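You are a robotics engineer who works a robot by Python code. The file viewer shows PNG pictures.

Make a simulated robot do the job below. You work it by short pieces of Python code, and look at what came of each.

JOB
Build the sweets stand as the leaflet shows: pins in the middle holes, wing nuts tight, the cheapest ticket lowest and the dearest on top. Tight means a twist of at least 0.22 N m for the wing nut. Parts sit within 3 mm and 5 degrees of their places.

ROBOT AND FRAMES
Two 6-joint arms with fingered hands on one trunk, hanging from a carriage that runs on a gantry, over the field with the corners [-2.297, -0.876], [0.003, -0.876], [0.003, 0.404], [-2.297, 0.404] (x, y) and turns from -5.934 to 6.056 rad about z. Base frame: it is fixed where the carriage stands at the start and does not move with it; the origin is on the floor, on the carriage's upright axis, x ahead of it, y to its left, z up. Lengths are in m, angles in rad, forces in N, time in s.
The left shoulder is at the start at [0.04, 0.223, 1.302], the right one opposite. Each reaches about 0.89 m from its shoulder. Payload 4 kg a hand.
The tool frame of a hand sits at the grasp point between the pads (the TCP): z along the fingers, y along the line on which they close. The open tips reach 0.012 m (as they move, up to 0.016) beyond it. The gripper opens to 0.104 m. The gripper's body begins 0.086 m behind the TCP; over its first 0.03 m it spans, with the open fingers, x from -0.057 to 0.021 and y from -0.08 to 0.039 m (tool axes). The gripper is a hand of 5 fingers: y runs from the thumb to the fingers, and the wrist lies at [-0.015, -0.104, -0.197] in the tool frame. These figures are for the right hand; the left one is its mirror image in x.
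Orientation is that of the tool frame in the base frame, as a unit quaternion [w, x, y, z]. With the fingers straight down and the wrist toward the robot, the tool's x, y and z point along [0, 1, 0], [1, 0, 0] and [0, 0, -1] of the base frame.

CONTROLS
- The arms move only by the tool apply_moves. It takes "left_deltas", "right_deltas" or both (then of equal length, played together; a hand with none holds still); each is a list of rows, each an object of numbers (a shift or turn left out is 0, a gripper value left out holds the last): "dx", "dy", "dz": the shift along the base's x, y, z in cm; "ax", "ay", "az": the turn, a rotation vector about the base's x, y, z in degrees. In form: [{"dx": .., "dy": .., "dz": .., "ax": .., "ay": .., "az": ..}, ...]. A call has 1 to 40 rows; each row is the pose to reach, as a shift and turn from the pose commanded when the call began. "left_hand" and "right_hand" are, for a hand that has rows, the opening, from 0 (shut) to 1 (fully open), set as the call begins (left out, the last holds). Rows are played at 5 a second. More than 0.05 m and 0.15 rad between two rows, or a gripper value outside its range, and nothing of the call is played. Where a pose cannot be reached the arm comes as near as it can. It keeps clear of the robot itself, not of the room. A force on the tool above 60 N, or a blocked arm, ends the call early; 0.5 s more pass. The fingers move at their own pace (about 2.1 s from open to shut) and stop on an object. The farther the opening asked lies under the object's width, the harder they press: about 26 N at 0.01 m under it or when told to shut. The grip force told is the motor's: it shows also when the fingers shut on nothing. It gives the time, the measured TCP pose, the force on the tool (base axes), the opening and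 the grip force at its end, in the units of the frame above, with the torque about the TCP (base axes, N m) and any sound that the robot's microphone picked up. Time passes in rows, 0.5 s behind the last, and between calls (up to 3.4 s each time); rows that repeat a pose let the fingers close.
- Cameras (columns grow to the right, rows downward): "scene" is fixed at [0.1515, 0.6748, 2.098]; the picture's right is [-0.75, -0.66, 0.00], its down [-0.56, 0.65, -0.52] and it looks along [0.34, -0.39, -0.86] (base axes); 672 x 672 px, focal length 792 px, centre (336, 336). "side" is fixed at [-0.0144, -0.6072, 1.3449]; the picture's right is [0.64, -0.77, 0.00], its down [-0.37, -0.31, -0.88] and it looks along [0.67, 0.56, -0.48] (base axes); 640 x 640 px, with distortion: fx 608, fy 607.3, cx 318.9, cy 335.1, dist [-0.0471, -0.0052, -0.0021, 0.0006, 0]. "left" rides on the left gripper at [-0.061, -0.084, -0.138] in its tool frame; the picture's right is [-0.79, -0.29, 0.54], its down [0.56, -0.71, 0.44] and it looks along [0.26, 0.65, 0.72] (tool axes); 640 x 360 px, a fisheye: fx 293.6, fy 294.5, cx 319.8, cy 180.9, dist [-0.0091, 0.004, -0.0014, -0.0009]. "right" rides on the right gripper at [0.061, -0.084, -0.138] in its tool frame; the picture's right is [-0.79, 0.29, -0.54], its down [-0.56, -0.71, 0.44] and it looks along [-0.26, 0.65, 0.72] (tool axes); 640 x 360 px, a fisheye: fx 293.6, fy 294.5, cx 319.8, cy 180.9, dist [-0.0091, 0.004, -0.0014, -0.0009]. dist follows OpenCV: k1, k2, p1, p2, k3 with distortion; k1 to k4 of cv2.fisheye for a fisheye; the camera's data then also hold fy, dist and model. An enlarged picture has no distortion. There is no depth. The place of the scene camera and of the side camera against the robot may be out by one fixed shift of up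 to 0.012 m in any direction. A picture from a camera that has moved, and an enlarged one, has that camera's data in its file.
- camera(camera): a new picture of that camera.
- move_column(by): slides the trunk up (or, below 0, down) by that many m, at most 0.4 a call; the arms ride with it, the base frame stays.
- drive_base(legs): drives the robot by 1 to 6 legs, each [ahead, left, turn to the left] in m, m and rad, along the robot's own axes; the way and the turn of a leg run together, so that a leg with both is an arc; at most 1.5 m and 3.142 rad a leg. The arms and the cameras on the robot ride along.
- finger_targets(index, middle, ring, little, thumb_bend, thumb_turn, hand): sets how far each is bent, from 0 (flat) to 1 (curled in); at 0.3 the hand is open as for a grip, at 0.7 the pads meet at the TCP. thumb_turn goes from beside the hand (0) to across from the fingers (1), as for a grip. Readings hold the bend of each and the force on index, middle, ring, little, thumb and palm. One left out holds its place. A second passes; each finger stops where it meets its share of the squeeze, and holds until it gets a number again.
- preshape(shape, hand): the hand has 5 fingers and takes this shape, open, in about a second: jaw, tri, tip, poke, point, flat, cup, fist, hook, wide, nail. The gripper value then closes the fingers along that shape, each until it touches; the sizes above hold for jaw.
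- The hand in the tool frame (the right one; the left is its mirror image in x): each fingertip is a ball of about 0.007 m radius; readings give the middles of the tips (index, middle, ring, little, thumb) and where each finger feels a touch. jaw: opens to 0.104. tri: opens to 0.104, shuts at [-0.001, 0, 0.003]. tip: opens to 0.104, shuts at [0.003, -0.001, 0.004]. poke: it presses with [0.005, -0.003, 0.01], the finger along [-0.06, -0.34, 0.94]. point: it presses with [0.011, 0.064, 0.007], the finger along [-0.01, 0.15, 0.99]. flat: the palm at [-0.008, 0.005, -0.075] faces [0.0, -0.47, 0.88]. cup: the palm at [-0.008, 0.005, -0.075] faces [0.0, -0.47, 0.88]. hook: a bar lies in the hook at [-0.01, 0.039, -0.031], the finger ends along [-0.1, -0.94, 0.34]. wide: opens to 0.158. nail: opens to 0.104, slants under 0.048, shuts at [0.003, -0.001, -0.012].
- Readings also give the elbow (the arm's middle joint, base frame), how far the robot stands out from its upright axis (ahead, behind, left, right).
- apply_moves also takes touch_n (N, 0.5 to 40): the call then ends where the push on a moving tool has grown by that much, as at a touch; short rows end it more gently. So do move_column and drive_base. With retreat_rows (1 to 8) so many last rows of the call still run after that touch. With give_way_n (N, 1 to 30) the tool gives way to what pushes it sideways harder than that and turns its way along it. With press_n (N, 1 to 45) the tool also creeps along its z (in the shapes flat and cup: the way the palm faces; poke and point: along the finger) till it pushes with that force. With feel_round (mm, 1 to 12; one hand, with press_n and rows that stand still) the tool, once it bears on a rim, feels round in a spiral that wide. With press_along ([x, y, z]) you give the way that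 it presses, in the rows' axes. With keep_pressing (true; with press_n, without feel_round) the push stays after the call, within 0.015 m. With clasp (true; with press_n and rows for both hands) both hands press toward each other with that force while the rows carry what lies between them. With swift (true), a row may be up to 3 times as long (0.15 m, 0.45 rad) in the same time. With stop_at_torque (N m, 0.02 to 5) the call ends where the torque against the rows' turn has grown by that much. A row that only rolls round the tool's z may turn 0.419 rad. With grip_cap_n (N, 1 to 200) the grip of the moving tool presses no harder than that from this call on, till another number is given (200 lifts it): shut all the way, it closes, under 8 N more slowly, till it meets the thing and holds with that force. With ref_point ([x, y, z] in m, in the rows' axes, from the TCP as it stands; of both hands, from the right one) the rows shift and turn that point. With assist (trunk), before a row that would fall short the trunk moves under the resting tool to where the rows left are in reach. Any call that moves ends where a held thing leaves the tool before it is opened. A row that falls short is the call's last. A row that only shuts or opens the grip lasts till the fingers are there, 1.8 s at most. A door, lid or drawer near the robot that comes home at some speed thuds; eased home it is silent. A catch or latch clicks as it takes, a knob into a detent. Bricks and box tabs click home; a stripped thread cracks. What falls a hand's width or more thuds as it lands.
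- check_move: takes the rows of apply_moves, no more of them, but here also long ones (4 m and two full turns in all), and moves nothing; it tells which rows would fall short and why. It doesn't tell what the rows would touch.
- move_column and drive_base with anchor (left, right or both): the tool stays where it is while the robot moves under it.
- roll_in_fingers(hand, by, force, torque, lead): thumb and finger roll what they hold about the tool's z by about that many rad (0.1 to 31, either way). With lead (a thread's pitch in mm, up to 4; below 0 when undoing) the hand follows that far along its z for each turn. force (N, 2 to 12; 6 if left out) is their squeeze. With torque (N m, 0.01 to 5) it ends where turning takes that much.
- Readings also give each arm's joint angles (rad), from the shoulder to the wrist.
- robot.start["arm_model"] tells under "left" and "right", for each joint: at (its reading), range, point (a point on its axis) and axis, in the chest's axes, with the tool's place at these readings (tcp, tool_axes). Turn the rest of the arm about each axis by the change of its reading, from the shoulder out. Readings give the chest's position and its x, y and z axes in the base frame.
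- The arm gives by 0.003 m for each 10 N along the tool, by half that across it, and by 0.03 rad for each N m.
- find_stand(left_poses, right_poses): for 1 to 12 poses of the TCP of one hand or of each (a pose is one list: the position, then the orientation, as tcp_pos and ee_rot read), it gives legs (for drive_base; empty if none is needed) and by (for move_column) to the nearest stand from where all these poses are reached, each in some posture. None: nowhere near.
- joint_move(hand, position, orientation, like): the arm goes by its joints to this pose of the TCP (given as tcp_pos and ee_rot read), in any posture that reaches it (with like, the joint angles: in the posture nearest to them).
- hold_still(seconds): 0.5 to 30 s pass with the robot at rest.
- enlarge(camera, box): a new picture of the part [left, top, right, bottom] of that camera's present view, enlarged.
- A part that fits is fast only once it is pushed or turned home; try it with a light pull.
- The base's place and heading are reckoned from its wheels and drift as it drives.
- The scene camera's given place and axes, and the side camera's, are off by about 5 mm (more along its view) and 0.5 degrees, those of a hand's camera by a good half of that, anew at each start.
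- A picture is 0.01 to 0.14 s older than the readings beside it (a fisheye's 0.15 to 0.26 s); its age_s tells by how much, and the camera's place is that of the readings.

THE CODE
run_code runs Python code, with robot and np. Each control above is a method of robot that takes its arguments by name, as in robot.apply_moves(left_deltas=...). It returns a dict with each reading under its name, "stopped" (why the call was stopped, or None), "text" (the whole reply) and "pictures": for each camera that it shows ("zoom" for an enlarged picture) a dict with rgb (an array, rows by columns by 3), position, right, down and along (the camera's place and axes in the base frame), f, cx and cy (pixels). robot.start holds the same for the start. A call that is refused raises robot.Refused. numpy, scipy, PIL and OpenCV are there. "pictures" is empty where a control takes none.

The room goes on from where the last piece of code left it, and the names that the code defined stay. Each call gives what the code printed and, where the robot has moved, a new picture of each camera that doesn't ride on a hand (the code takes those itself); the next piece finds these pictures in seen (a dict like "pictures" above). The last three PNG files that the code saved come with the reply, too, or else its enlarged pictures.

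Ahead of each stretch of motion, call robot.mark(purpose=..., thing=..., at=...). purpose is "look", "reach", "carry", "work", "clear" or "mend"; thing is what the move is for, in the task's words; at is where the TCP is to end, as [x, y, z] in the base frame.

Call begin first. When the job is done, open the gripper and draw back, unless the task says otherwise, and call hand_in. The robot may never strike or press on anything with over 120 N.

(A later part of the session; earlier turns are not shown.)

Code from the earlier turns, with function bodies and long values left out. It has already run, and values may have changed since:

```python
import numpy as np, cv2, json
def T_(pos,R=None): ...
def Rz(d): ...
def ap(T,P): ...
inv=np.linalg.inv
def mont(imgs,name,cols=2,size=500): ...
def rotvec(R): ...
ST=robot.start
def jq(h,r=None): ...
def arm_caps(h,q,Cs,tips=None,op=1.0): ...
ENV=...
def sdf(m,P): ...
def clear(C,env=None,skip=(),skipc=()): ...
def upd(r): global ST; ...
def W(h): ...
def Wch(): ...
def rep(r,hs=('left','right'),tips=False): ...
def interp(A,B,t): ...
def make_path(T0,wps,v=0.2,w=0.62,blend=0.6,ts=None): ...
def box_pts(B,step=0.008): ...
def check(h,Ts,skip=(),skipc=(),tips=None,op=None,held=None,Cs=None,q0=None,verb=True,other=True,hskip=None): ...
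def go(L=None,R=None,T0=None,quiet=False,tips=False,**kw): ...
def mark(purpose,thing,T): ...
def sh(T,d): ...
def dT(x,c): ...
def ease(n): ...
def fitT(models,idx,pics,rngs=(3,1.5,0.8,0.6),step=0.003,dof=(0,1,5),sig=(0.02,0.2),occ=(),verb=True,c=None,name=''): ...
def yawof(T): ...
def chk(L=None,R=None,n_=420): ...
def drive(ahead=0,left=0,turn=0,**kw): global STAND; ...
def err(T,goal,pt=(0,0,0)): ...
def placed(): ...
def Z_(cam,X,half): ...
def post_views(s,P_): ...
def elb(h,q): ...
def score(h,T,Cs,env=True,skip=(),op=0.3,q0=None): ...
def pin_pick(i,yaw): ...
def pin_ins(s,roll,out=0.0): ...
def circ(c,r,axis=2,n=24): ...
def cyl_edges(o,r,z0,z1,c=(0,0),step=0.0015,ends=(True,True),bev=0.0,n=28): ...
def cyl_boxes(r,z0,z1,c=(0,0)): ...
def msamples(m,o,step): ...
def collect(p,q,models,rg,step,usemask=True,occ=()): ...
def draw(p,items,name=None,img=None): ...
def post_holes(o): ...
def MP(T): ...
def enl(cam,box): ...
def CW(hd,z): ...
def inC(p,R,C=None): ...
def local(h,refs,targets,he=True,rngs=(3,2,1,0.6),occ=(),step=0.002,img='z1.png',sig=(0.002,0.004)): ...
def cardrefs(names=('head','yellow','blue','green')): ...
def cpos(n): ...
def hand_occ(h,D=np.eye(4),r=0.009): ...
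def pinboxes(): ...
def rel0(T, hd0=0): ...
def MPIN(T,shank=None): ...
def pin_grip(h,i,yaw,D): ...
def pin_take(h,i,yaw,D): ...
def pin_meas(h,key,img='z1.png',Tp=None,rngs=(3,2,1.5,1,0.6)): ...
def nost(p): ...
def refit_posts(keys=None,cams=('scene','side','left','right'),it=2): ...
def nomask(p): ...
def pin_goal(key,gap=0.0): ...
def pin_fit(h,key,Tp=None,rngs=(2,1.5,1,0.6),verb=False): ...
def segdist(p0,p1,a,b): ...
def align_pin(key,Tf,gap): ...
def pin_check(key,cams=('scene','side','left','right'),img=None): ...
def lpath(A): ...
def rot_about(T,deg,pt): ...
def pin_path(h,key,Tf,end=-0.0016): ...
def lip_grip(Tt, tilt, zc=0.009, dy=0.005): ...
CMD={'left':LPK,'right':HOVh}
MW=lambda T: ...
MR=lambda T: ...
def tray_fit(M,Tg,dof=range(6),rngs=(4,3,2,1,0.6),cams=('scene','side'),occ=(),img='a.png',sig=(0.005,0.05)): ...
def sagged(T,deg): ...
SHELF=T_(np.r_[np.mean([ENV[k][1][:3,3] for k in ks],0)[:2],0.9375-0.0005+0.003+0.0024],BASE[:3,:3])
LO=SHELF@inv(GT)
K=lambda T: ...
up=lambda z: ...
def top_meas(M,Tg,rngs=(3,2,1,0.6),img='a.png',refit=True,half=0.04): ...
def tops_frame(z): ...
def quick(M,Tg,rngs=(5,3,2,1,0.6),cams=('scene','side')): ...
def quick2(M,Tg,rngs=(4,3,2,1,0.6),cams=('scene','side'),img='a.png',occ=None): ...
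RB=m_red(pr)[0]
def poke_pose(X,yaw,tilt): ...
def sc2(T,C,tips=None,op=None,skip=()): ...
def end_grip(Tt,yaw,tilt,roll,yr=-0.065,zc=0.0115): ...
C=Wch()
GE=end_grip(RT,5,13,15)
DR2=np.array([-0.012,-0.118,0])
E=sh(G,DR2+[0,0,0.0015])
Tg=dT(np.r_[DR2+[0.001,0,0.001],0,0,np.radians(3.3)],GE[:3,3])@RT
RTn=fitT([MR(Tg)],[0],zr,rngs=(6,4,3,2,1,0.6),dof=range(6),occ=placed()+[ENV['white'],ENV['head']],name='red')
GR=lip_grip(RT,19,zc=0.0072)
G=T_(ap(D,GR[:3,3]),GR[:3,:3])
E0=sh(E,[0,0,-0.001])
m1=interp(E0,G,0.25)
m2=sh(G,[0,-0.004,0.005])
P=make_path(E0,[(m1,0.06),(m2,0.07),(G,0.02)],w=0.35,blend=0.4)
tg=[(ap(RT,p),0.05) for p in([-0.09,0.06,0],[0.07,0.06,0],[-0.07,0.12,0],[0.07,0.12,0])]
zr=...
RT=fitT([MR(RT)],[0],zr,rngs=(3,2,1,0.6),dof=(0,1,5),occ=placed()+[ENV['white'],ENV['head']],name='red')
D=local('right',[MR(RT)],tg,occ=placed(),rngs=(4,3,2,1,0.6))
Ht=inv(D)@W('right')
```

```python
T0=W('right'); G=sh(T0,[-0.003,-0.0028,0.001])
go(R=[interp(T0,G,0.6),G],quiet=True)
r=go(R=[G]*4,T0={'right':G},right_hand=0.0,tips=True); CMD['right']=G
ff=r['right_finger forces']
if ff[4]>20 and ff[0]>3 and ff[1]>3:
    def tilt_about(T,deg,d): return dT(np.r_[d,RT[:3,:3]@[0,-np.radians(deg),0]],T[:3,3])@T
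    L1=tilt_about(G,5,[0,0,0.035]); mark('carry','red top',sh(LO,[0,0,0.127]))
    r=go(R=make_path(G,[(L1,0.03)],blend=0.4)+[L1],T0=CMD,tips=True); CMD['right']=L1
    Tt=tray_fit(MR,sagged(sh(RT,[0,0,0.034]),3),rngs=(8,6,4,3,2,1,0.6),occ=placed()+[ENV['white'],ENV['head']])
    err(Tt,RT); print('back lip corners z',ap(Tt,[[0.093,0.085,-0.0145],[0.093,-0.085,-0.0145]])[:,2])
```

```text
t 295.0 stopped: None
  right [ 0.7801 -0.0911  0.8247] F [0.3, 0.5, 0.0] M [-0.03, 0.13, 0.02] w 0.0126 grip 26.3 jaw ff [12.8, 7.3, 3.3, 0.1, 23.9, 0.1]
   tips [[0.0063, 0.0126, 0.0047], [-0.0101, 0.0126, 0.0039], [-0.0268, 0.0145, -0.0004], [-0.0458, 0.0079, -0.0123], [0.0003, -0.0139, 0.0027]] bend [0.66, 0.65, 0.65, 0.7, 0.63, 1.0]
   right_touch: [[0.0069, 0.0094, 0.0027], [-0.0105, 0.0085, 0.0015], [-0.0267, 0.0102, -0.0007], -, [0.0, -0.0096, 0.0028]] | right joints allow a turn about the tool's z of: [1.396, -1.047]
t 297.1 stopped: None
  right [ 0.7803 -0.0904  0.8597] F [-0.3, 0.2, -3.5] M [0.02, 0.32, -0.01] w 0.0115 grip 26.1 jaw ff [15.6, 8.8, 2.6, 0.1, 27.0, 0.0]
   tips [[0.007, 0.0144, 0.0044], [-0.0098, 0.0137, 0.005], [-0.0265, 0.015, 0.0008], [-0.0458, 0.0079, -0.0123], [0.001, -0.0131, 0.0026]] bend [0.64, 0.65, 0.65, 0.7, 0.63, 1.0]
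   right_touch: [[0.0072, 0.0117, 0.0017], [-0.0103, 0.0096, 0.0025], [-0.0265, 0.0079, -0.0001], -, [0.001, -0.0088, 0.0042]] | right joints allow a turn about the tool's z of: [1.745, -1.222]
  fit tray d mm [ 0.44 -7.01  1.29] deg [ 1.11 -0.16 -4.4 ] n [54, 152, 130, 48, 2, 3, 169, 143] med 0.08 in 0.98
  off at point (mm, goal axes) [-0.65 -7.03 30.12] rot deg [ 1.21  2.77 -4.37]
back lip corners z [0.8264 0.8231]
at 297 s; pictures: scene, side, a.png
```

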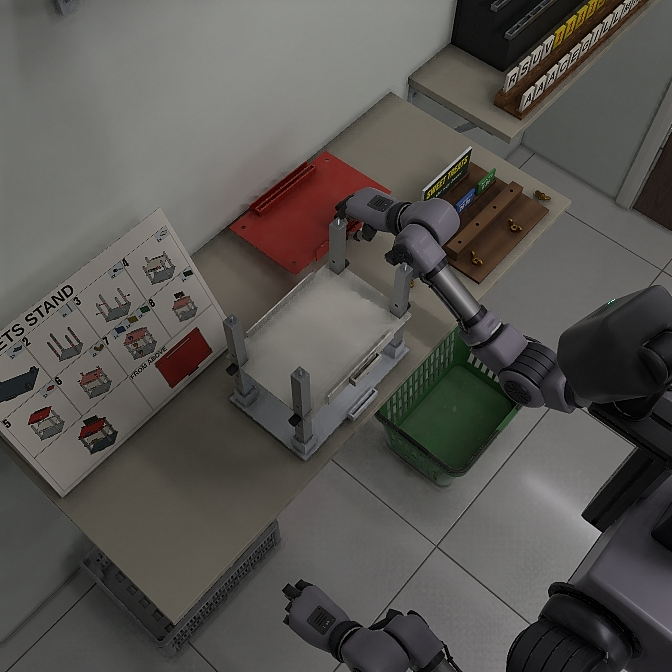

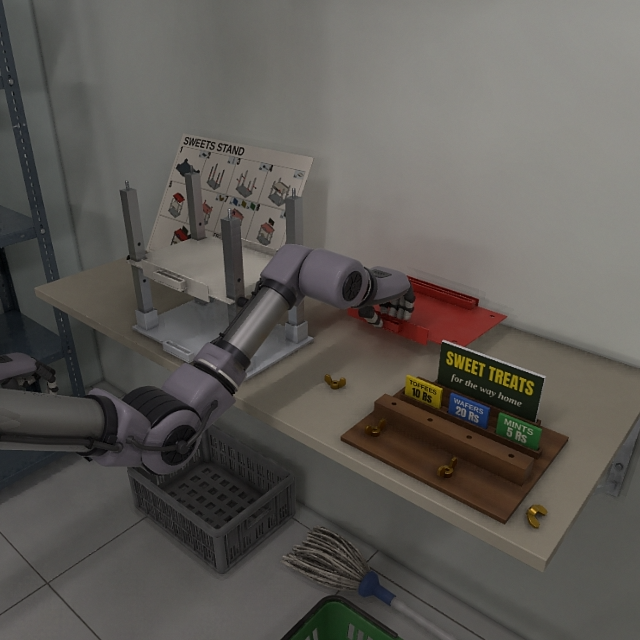

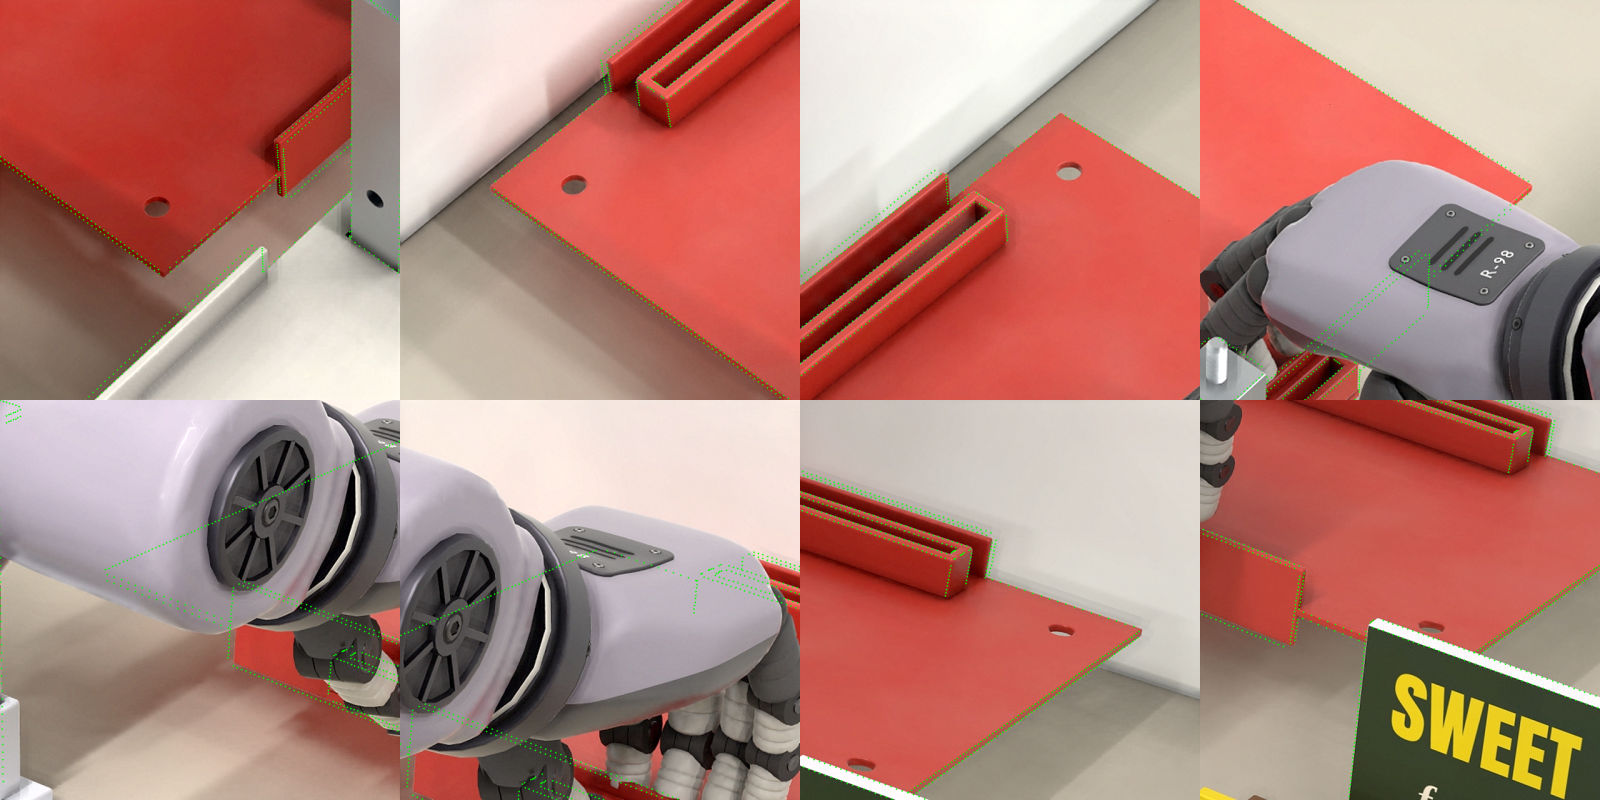

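```python
del ENV['red']; GT=inv(W('right'))@Tt; Cn=Wch(); UP=0.30; leg=np.array([-0.17,0.222,0]); tp=ST['right_fingertips']; RP_=box_pts(RB)
def clr(d): return clear(arm_caps('right',jq('right'),sh(Cn,d),tp))[:2],min((round(float(sdf(m,ap(sh(Tt,d),RP_)).min()),3),n) for n,m in ENV.items()),clear(arm_caps('left',jq('left'),sh(Cn,d),op=0.3))[0]
res=[clr(np.array([0,0,UP*s])) for s in np.linspace(0,1,7)]+[clr(leg*s+[0,0,UP]) for s in np.linspace(0,1,7)]
for x in res: print(x)
TOP=T_(np.r_[SHELF[:2,3],1.0675+0.0024],SHELF[:3,:3])
print(score('right',TOP@inv(GT),sh(Cn,leg+[0,0,UP]),q0=jq('right')))
if min(min(x[0][0],x[1][0]) for x in res)>0.02:
    rep(upd(robot.move_column(by=UP)),['right']); drive(ahead=-0.17,left=0.222)
    Tt=tray_fit(MR,W('right')@GT,rngs=(8,6,4,3,2,1,0.6),occ=placed()); print(Tt[:3,3],np.degrees(rotvec(Tt[:3,:3])))
```

```text
((0.0257, 'P--'), (0.024, 'table'), 0.1012)
((0.0256, 'P--'), (0.029, 'wall'), 0.0757)
((0.0342, 'P--'), (0.029, 'wall'), 0.0708)
((0.0534, 'P--'), (0.029, 'wall'), 0.0772)
((0.0797, 'P--'), (0.029, 'wall'), 0.0925)
((0.1111, 'P--'), (0.029, 'wall'), 0.1242)
((0.1382, 'P--'), (0.029, 'wall'), 0.1649)
((0.1382, 'P--'), (0.029, 'wall'), 0.1649)
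((0.1117, 'P+-'), (0.057, 'wall'), 0.1808)
((0.0801, 'P+-'), (0.061, 'P+-'), 0.1994)
((0.0653, 'P+-'), (0.053, 'P+-'), 0.22)
((0.0739, 'P+-'), (0.055, 'P+-'), 0.2026)
((0.0905, 'P+-'), (0.07, 'P+-'), 0.1656)
((0.1106, 'P--'), (0.064, 'P++'), 0.1286)
(0.3, array([ 0.4904, -0.1048,  1.6173, -0.0209, -0.9995, -0.1115]))
t 301.2 stopped: None
  right [ 0.7792 -0.0924  1.1597] F [0.2, 0.0, -2.7] M [-0.01, 0.31, 0.0] w 0.0118 grip 26.3 jaw ff [15.2, 10.8, 3.2, 0.0, 28.8, 0.1]
   right_touch: [[0.0067, 0.0096, 0.003], [-0.0105, 0.0094, 0.0015], [-0.0268, 0.0102, 0.0012], -, [-0.0012, -0.0102, 0.0038]]
t 303.5 stopped: None
  left [0.2245 0.6755 0.9445] F [0.1, -0.7, 0.3] M [-0.02, 0.02, -0.04] w 0.0306 grip 0.1 tri ff [0.0, 0.1, 0.0, 0.0, 0.0, 0.1]
  right [0.6101 0.1221 1.1594] F [-0.7, 0.0, -3.4] M [0.03, 0.37, -0.02] w 0.0124 grip 25.7 jaw ff [15.0, 10.5, 2.8, 0.0, 27.8, 0.0]
   right_touch: [[0.0065, 0.0102, 0.0024], [-0.0103, 0.0087, 0.0022], [-0.0268, 0.0095, 0.0015], -, [-0.001, -0.0107, 0.004]]
  odo [-0.1729, 0.3689, 0.002] chest [-0.1692, 0.3713, 1.3684] yaw 0.19
  fit tray d mm [-0.91  5.77  1.42] deg [-0.24 -0.24  2.64] n [93, 156, 95, 34, 54, 117, 114, 240] med 0.15 in 0.81
[0.7094 0.124  1.1446] [0.8435 2.7518 2.027 ]
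at 303 s; pictures: scene, side, a.png
```

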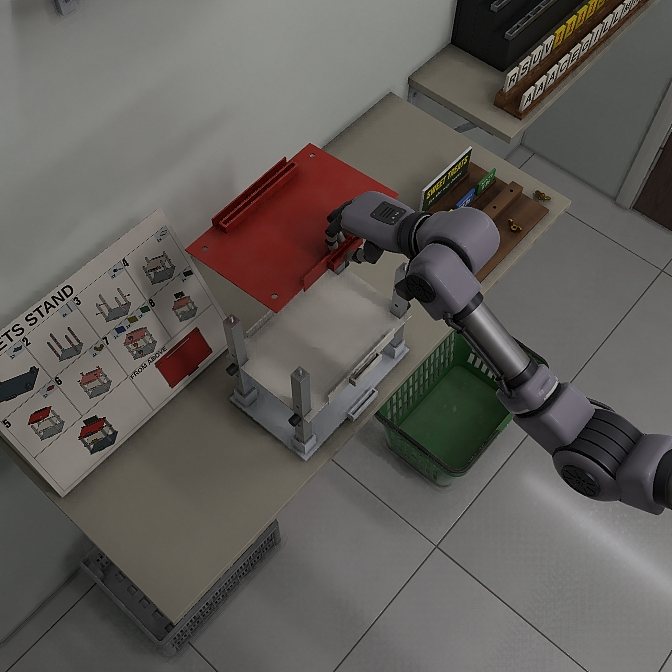

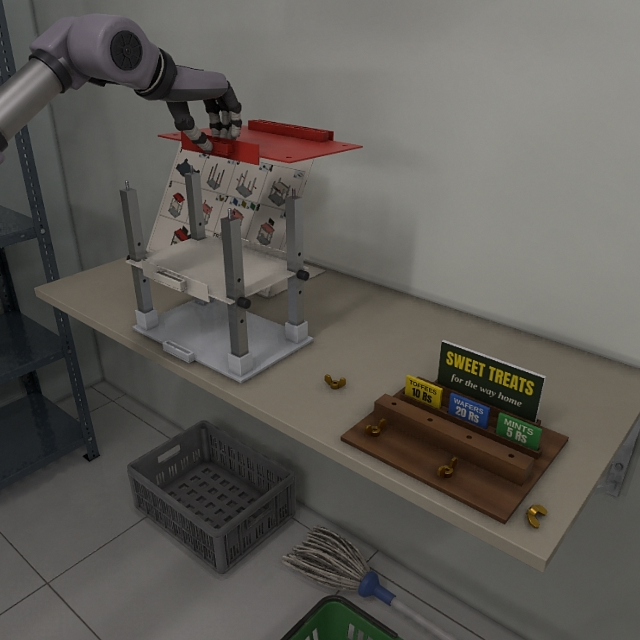

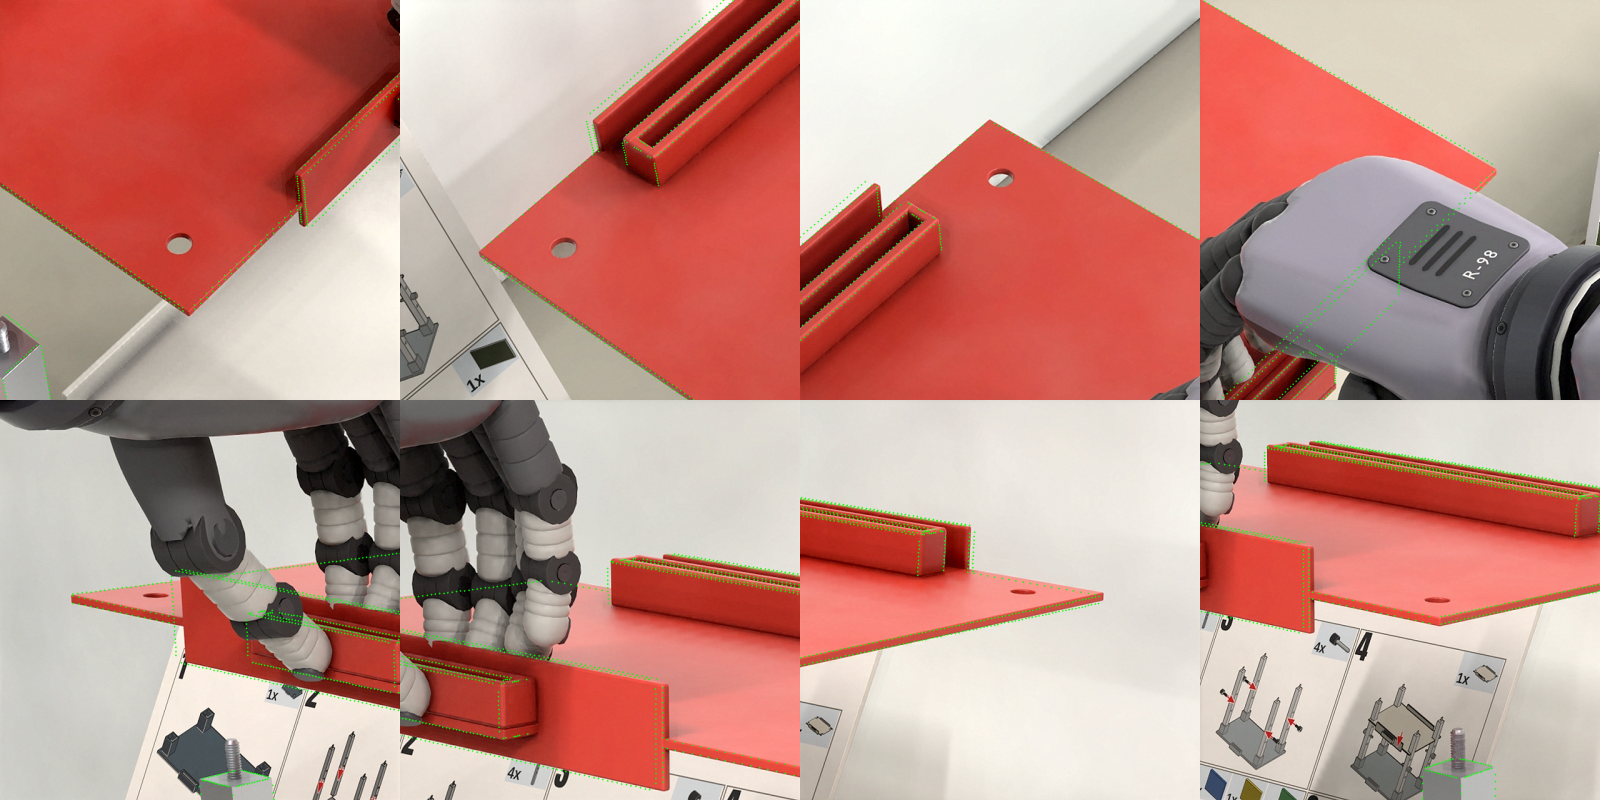

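```python
def red_holes(o):
    cs=[circ([a*0.07,b*0.125,0.00002],0.004,n=20) for a in(-1,1) for b in(-1,1)]; return np.vstack([c[0] for c in cs]),np.vstack([c[1] for c in cs])
def MR2(T): return (RB,T,lambda P:(np.abs(P[:,0])<0.0926)|(np.abs(P[:,1])>0.09),red_holes)
T0=W('right'); K=lambda T:T@inv(Tt)@T0; g=tops_frame(1.093)
P=make_path(T0,[K(tops_frame(1.118)),(K(g),0.03)],v=0.08)+[K(g)]
q=check('right',P,held=(RB,inv(T0)@Tt))
if q is not None and chk(R=P):
    r=go(R=P); CMD['right']=P[-1]
    Tt=top_meas(MR2,g,rngs=(6,5,4,3,2,1,0.6))
```

```text
right 15 rows; margin 0.26 maxdq 0.07 clear (0.0826, 'P--', 't3', 13) self (0.3094, 'upper', 'wh', 9) held (0.0189, 'P--', 13) q [ 0.53 -0.14  1.64 -0.1  -1.06 -0.06]
  check_move: every row is in reach
t 306.5 stopped: None
  right [0.5249 0.1611 1.1024] F [0.2, -0.4, -2.1] M [0.01, 0.31, 0.0] w 0.0127 grip 26.2 jaw ff [14.5, 10.9, 2.0, 0.0, 27.3, 0.1]
   right_touch: [[0.0076, 0.0097, 0.002], [-0.0098, 0.0091, 0.0019], [-0.0269, 0.0088, 0.0], -, [0.0002, -0.0111, 0.0041]] | right joints allow a turn about the tool's z of: [0.524, -2.967]
  fit tray d mm [-1.59 -2.64  0.88] deg [ 0.09 -1.19 -1.75] n [42, 97, 73, 62, 81, 79, 67, 19, 78, 0, 34, 90] med 0.10 in 0.89
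  fit tray d mm [ 0.05 -0.03  0.01] deg [-0.01  0.01 -0.  ] n [40, 83, 75, 74, 84, 96, 59, 22, 84, 0, 32, 89] med 0.11 in 0.90
tray [0.6241 0.1573 1.0939] rot [ 0.07 -1.18 -1.78]
   P-- post top in tray frame, off nominal (mm) [  4.8   0.3 -24.9]
   P+- post top in tray frame, off nominal (mm) [  5.    4.9 -27.7]
   P++ post top in tray frame, off nominal (mm) [ -2.8   5.  -28. ]
   P-+ post top in tray frame, off nominal (mm) [ -3.2   0.8 -25.1]
at 307 s; pictures: scene, side, a.png
```

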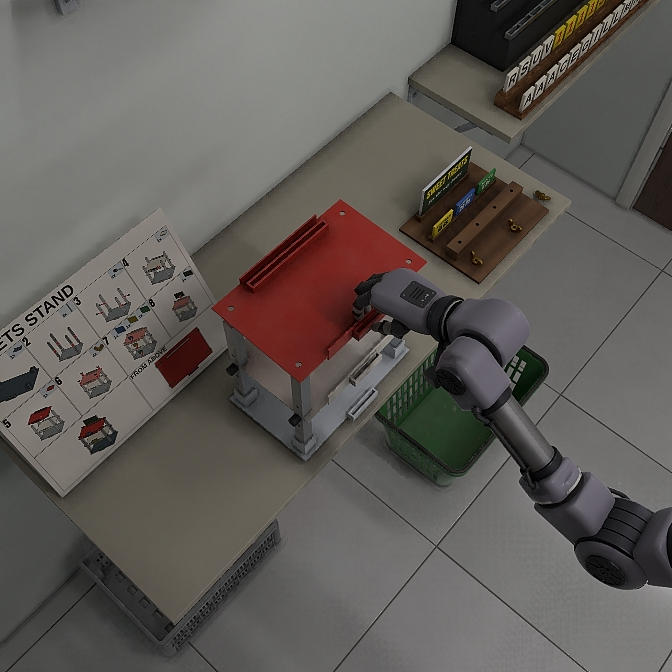

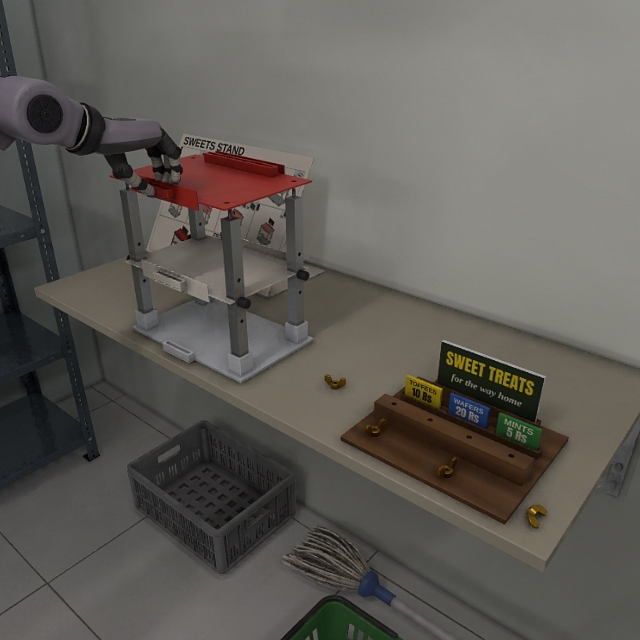

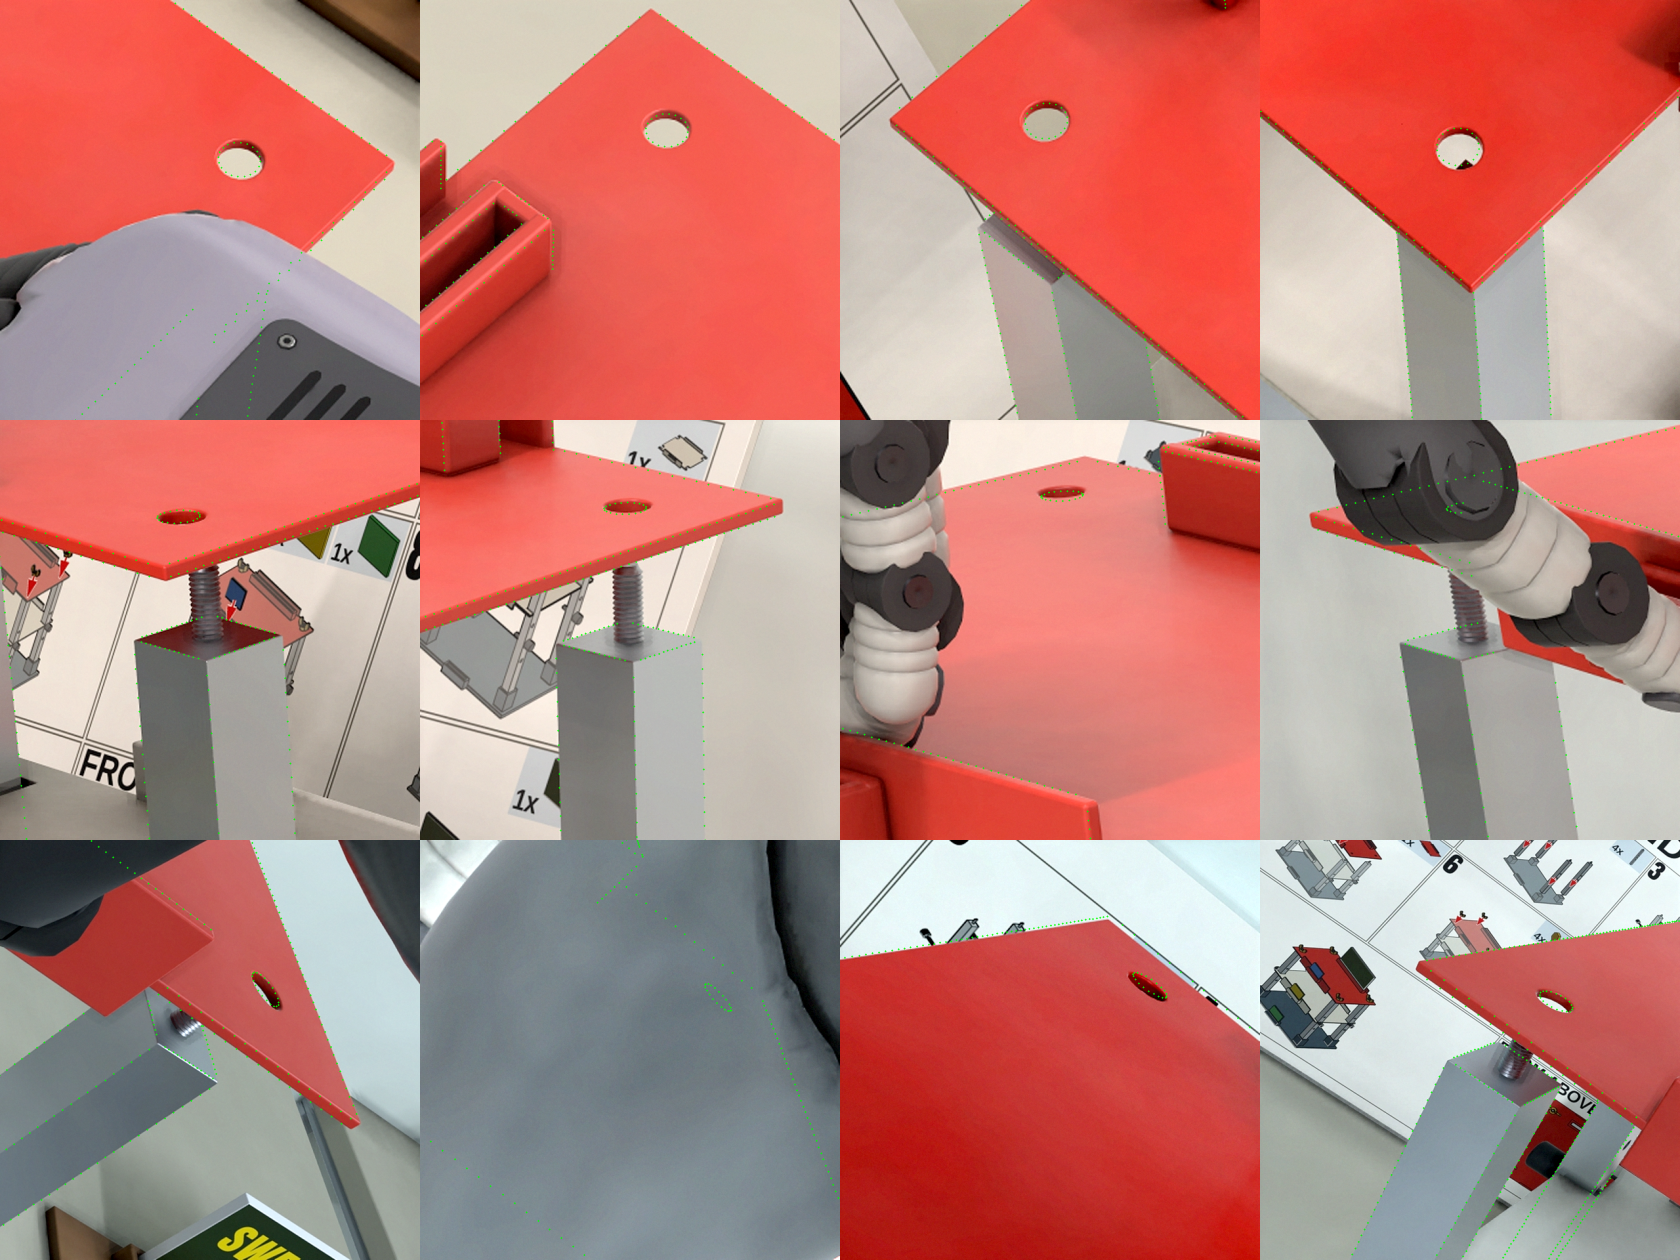

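```python
def red_holes(o):
    cs=[circ([a*0.07,b*0.125,0.00002],0.0045,n=20) for a in(-1,1) for b in(-1,1)]; return np.vstack([c[0] for c in cs]),np.vstack([c[1] for c in cs])
print(ST['right_bend'],np.degrees(rotvec(W('right')[:3,:3]@CMD['right'][:3,:3].T))); quick(MR2,g)
for i in range(2):
    r=upd(robot.hold_still(seconds=0.5)); print(r['right_finger forces'],r['right_bend'],np.degrees(rotvec(W('right')[:3,:3]@CMD['right'][:3,:3].T))); quick(MR2,g)
Tt=top_meas(MR2,g,rngs=(6,5,4,3,2,1,0.6),refit=False)
```

```text
[0.66, 0.66, 0.65, 0.7, 0.63, 1.0] [0.0171 0.0757 0.0748]
  t 306.5 off mm [-2.4 -1.8  0.9] rot [ 0.18 -1.31 -1.7 ]
[14.3, 10.8, 2.0, 0.0, 27.0, 0.0] [0.66, 0.66, 0.66, 0.7, 0.63, 1.0] [0.0171 0.0757 0.0748]
  t 307.0 off mm [-2.1 -2.3  0.7] rot [ 0.17 -1.07 -1.73]
[14.3, 10.8, 2.0, 0.1, 27.0, 0.0] [0.66, 0.66, 0.66, 0.7, 0.63, 1.0] [0.0171 0.0757 0.0748]
  t 307.5 off mm [-2.1 -2.4  0.8] rot [ 0.16 -1.09 -1.78]
  fit tray d mm [-1.34 -3.19  0.99] deg [ 0.12 -1.08 -1.78] n [46, 94, 86, 73, 77, 88, 68, 33, 89, 0, 68, 102] med 0.10 in 0.99
  fit tray d mm [ 0.03 -0.02  0.01] deg [-0.01 -0.01  0.  ] n [48, 95, 91, 74, 85, 94, 77, 35, 89, 0, 71, 93] med 0.10 in 0.97
tray [0.6244 0.1568 1.094 ] rot [ 0.09 -1.09 -1.81]
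   P-- post top in tray frame, off nominal (mm) [  4.7   0.8 -25. ]
   P+- post top in tray frame, off nominal (mm) [  4.8   5.5 -27.6]
   P++ post top in tray frame, off nominal (mm) [ -3.    5.6 -28. ]
   P-+ post top in tray frame, off nominal (mm) [ -3.5   1.3 -25.3]
at 308 s; pictures: scene, side, a.png
```

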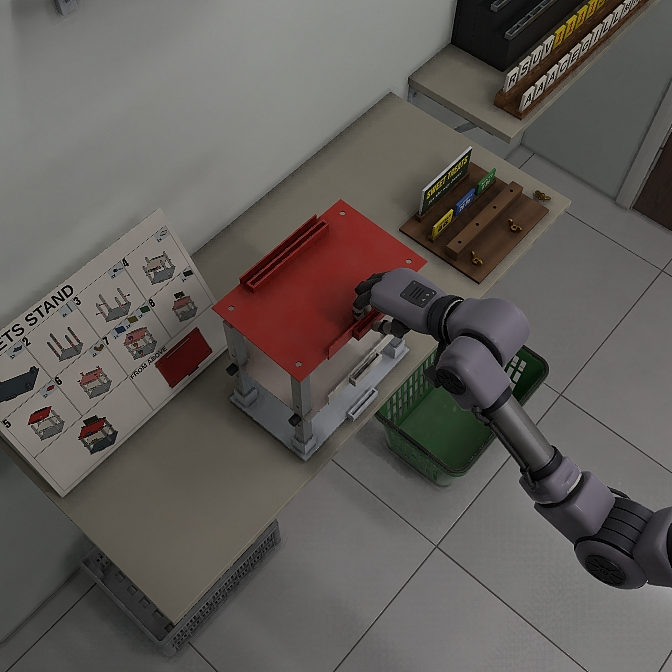

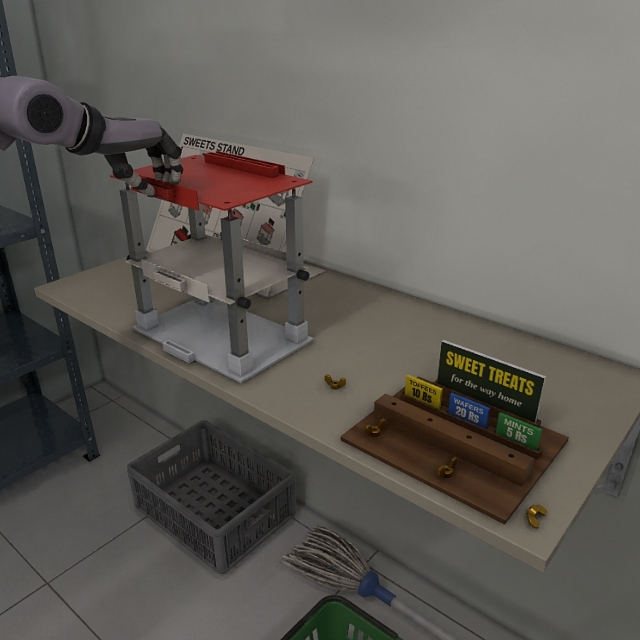

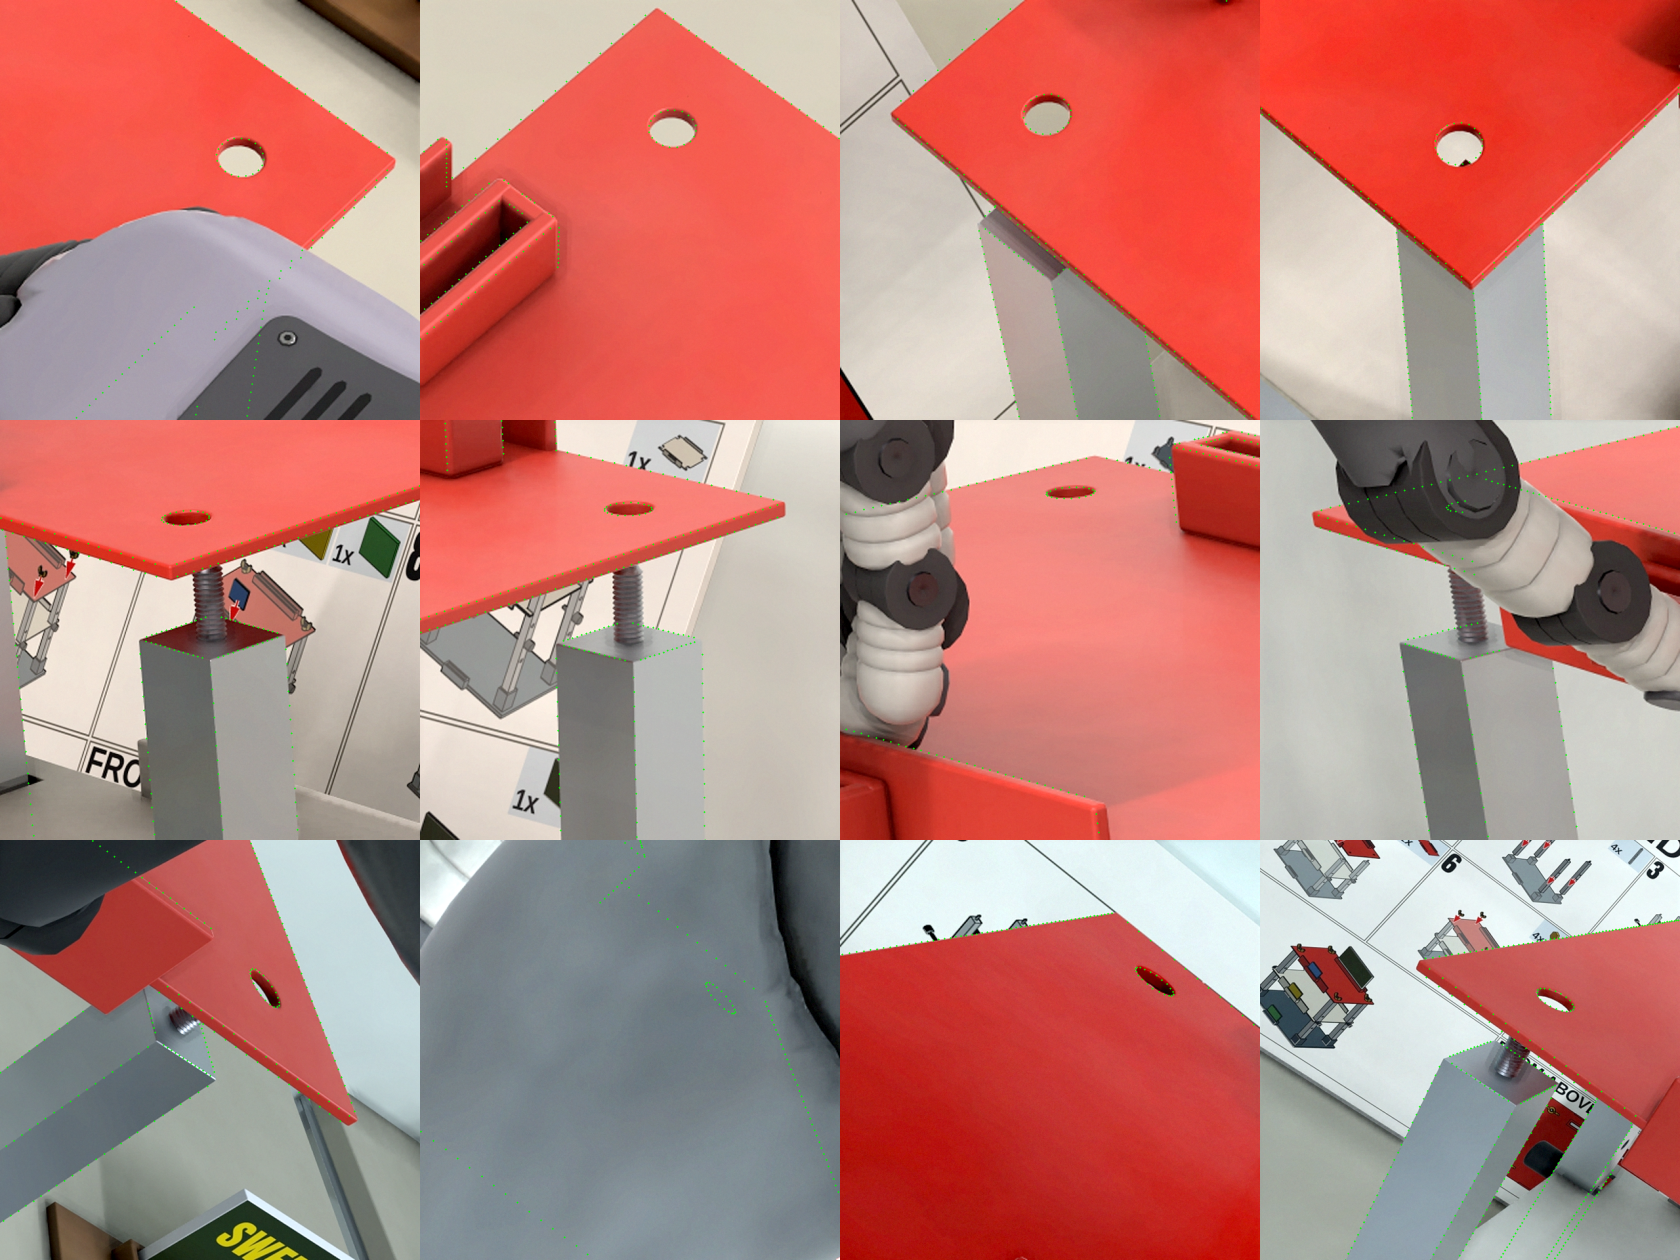

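```python
T0=W('right'); g=tops_frame(1.0866); Gt=g@inv(Tt)@T0
r=go(R=[interp(T0,Gt,s) for s in ease(9)],touch_n=3); CMD['right']=Gt
Tt=top_meas(MR2,g,refit=False)
```

```text
t 309.8 stopped: None
  right [0.5268 0.1626 1.0992] F [0.0, -0.3, -3.1] M [0.02, 0.3, -0.04] w 0.0124 grip 26.4 jaw ff [14.0, 11.1, 2.6, 0.1, 27.2, 0.1]
   right_touch: [[0.0067, 0.0093, 0.0025], [-0.0101, 0.0091, 0.0022], [-0.0268, 0.0074, 0.0003], -, [-0.0004, -0.0115, 0.0041]] | right joints allow a turn about the tool's z of: [2.793, -2.618]
  fit tray d mm [0.62 1.78 0.86] deg [ 0.29 -0.49  1.19] n [46, 77, 85, 66, 85, 134, 85, 32, 70, 0, 73, 98] med 0.10 in 0.96
  fit tray d mm [ 0.03 -0.03  0.04] deg [0.01 0.01 0.01] n [41, 79, 85, 65, 81, 135, 76, 42, 65, 0, 75, 109] med 0.10 in 0.95
tray [0.6263 0.1619 1.0875] rot [ 0.3  -0.49  1.22]
   P-- post top in tray frame, off nominal (mm) [ -3.6  -0.6 -18.7]
   P+- post top in tray frame, off nominal (mm) [ -3.4  -3.4 -19.9]
   P++ post top in tray frame, off nominal (mm) [  2.   -3.2 -21.3]
   P-+ post top in tray frame, off nominal (mm) [  1.5  -0.1 -20. ]
at 310 s; pictures: scene, side, a.png
```

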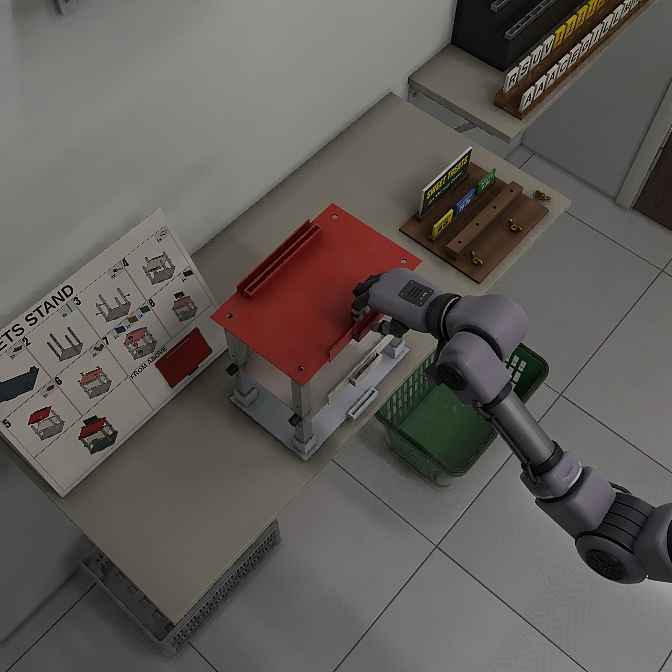

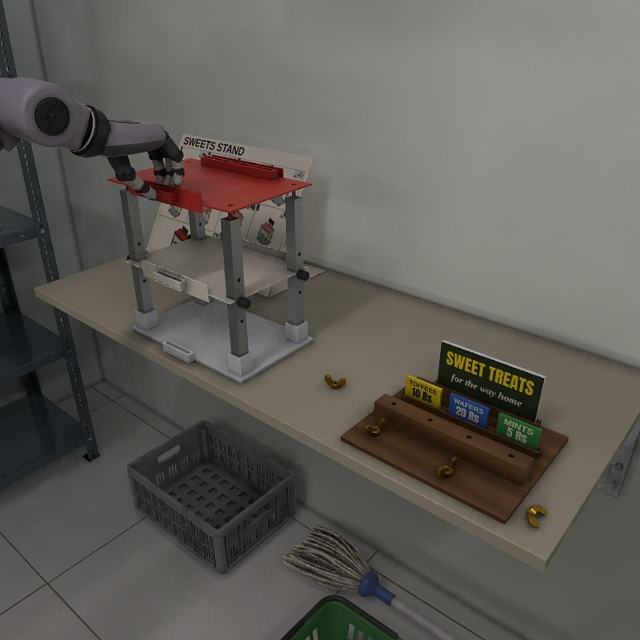

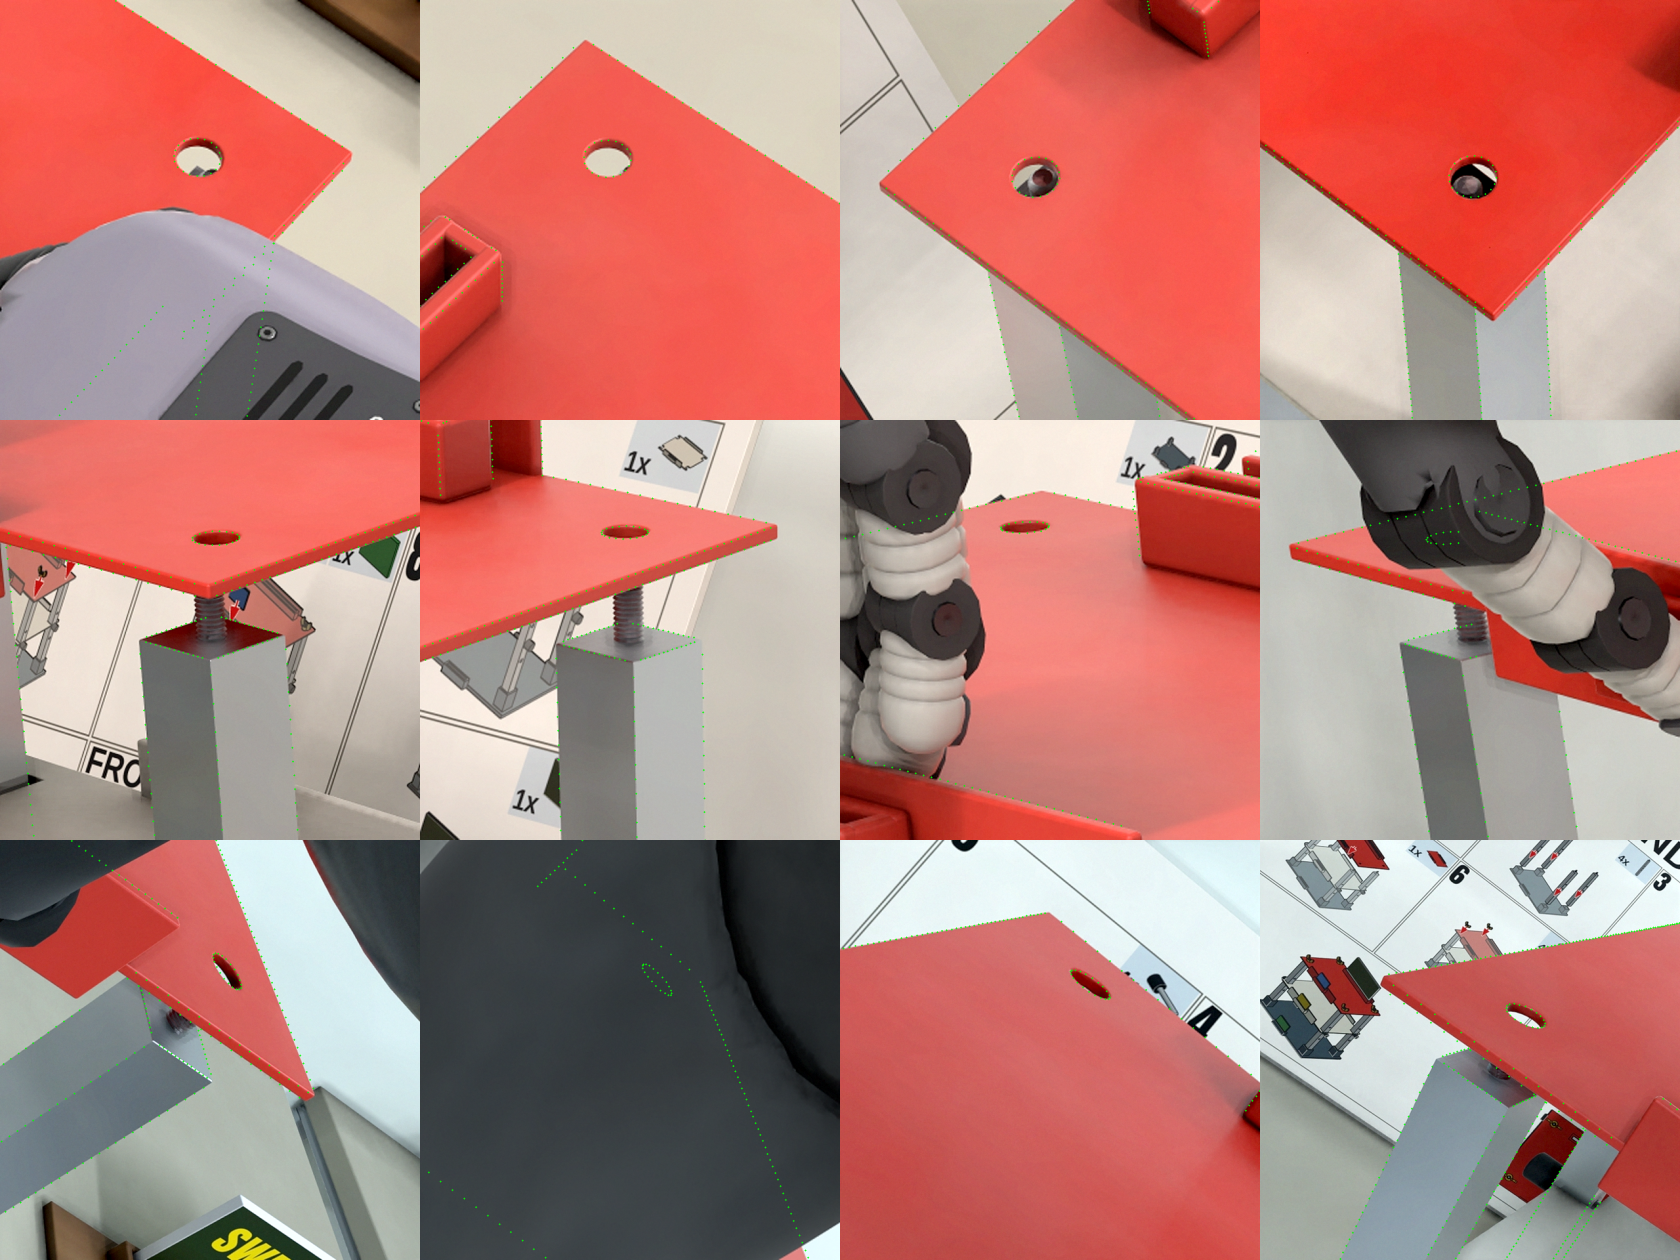

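```python
T0=W('right'); g=tops_frame(1.0858); Gt=g@inv(Tt)@T0
r=go(R=[interp(T0,Gt,s) for s in(0.1,0.3,0.55,0.78,0.93,1,1)],touch_n=3); CMD['right']=Gt
Tt=top_meas(MR2,g,refit=False)
```

```text
t 311.4 stopped: None
  right [0.5265 0.1621 1.0976] F [0.4, 0.1, -3.4] M [0.0, 0.33, 0.02] w 0.0124 grip 26.5 jaw ff [14.2, 10.7, 2.5, 0.0, 27.1, 0.0]
   right_touch: [[0.0063, 0.0089, 0.0023], [-0.0107, 0.0078, 0.0023], [-0.0268, 0.0085, 0.0013], -, [0.0001, -0.0113, 0.0039]] | right joints allow a turn about the tool's z of: [2.793, -2.618]
  fit tray d mm [-0.22 -0.4  -0.32] deg [ 0.22 -0.   -1.  ] n [45, 81, 66, 56, 72, 121, 40, 7, 93, 0, 69, 112] med 0.13 in 0.93
  fit tray d mm [ 0.01 -0.04  0.04] deg [ 0. -0. -0.] n [45, 77, 66, 61, 82, 130, 43, 6, 89, 0, 72, 114] med 0.12 in 0.94
tray [0.6255 0.1597 1.0855] rot [ 0.23 -0.01 -0.98]
   P-- post top in tray frame, off nominal (mm) [  2.3  -1.2 -17.5]
   P+- post top in tray frame, off nominal (mm) [  2.5   1.5 -17.5]
   P++ post top in tray frame, off nominal (mm) [ -1.7   1.7 -18.5]
   P-+ post top in tray frame, off nominal (mm) [ -2.2  -0.6 -18.5]
at 311 s; pictures: scene, side, a.png
```

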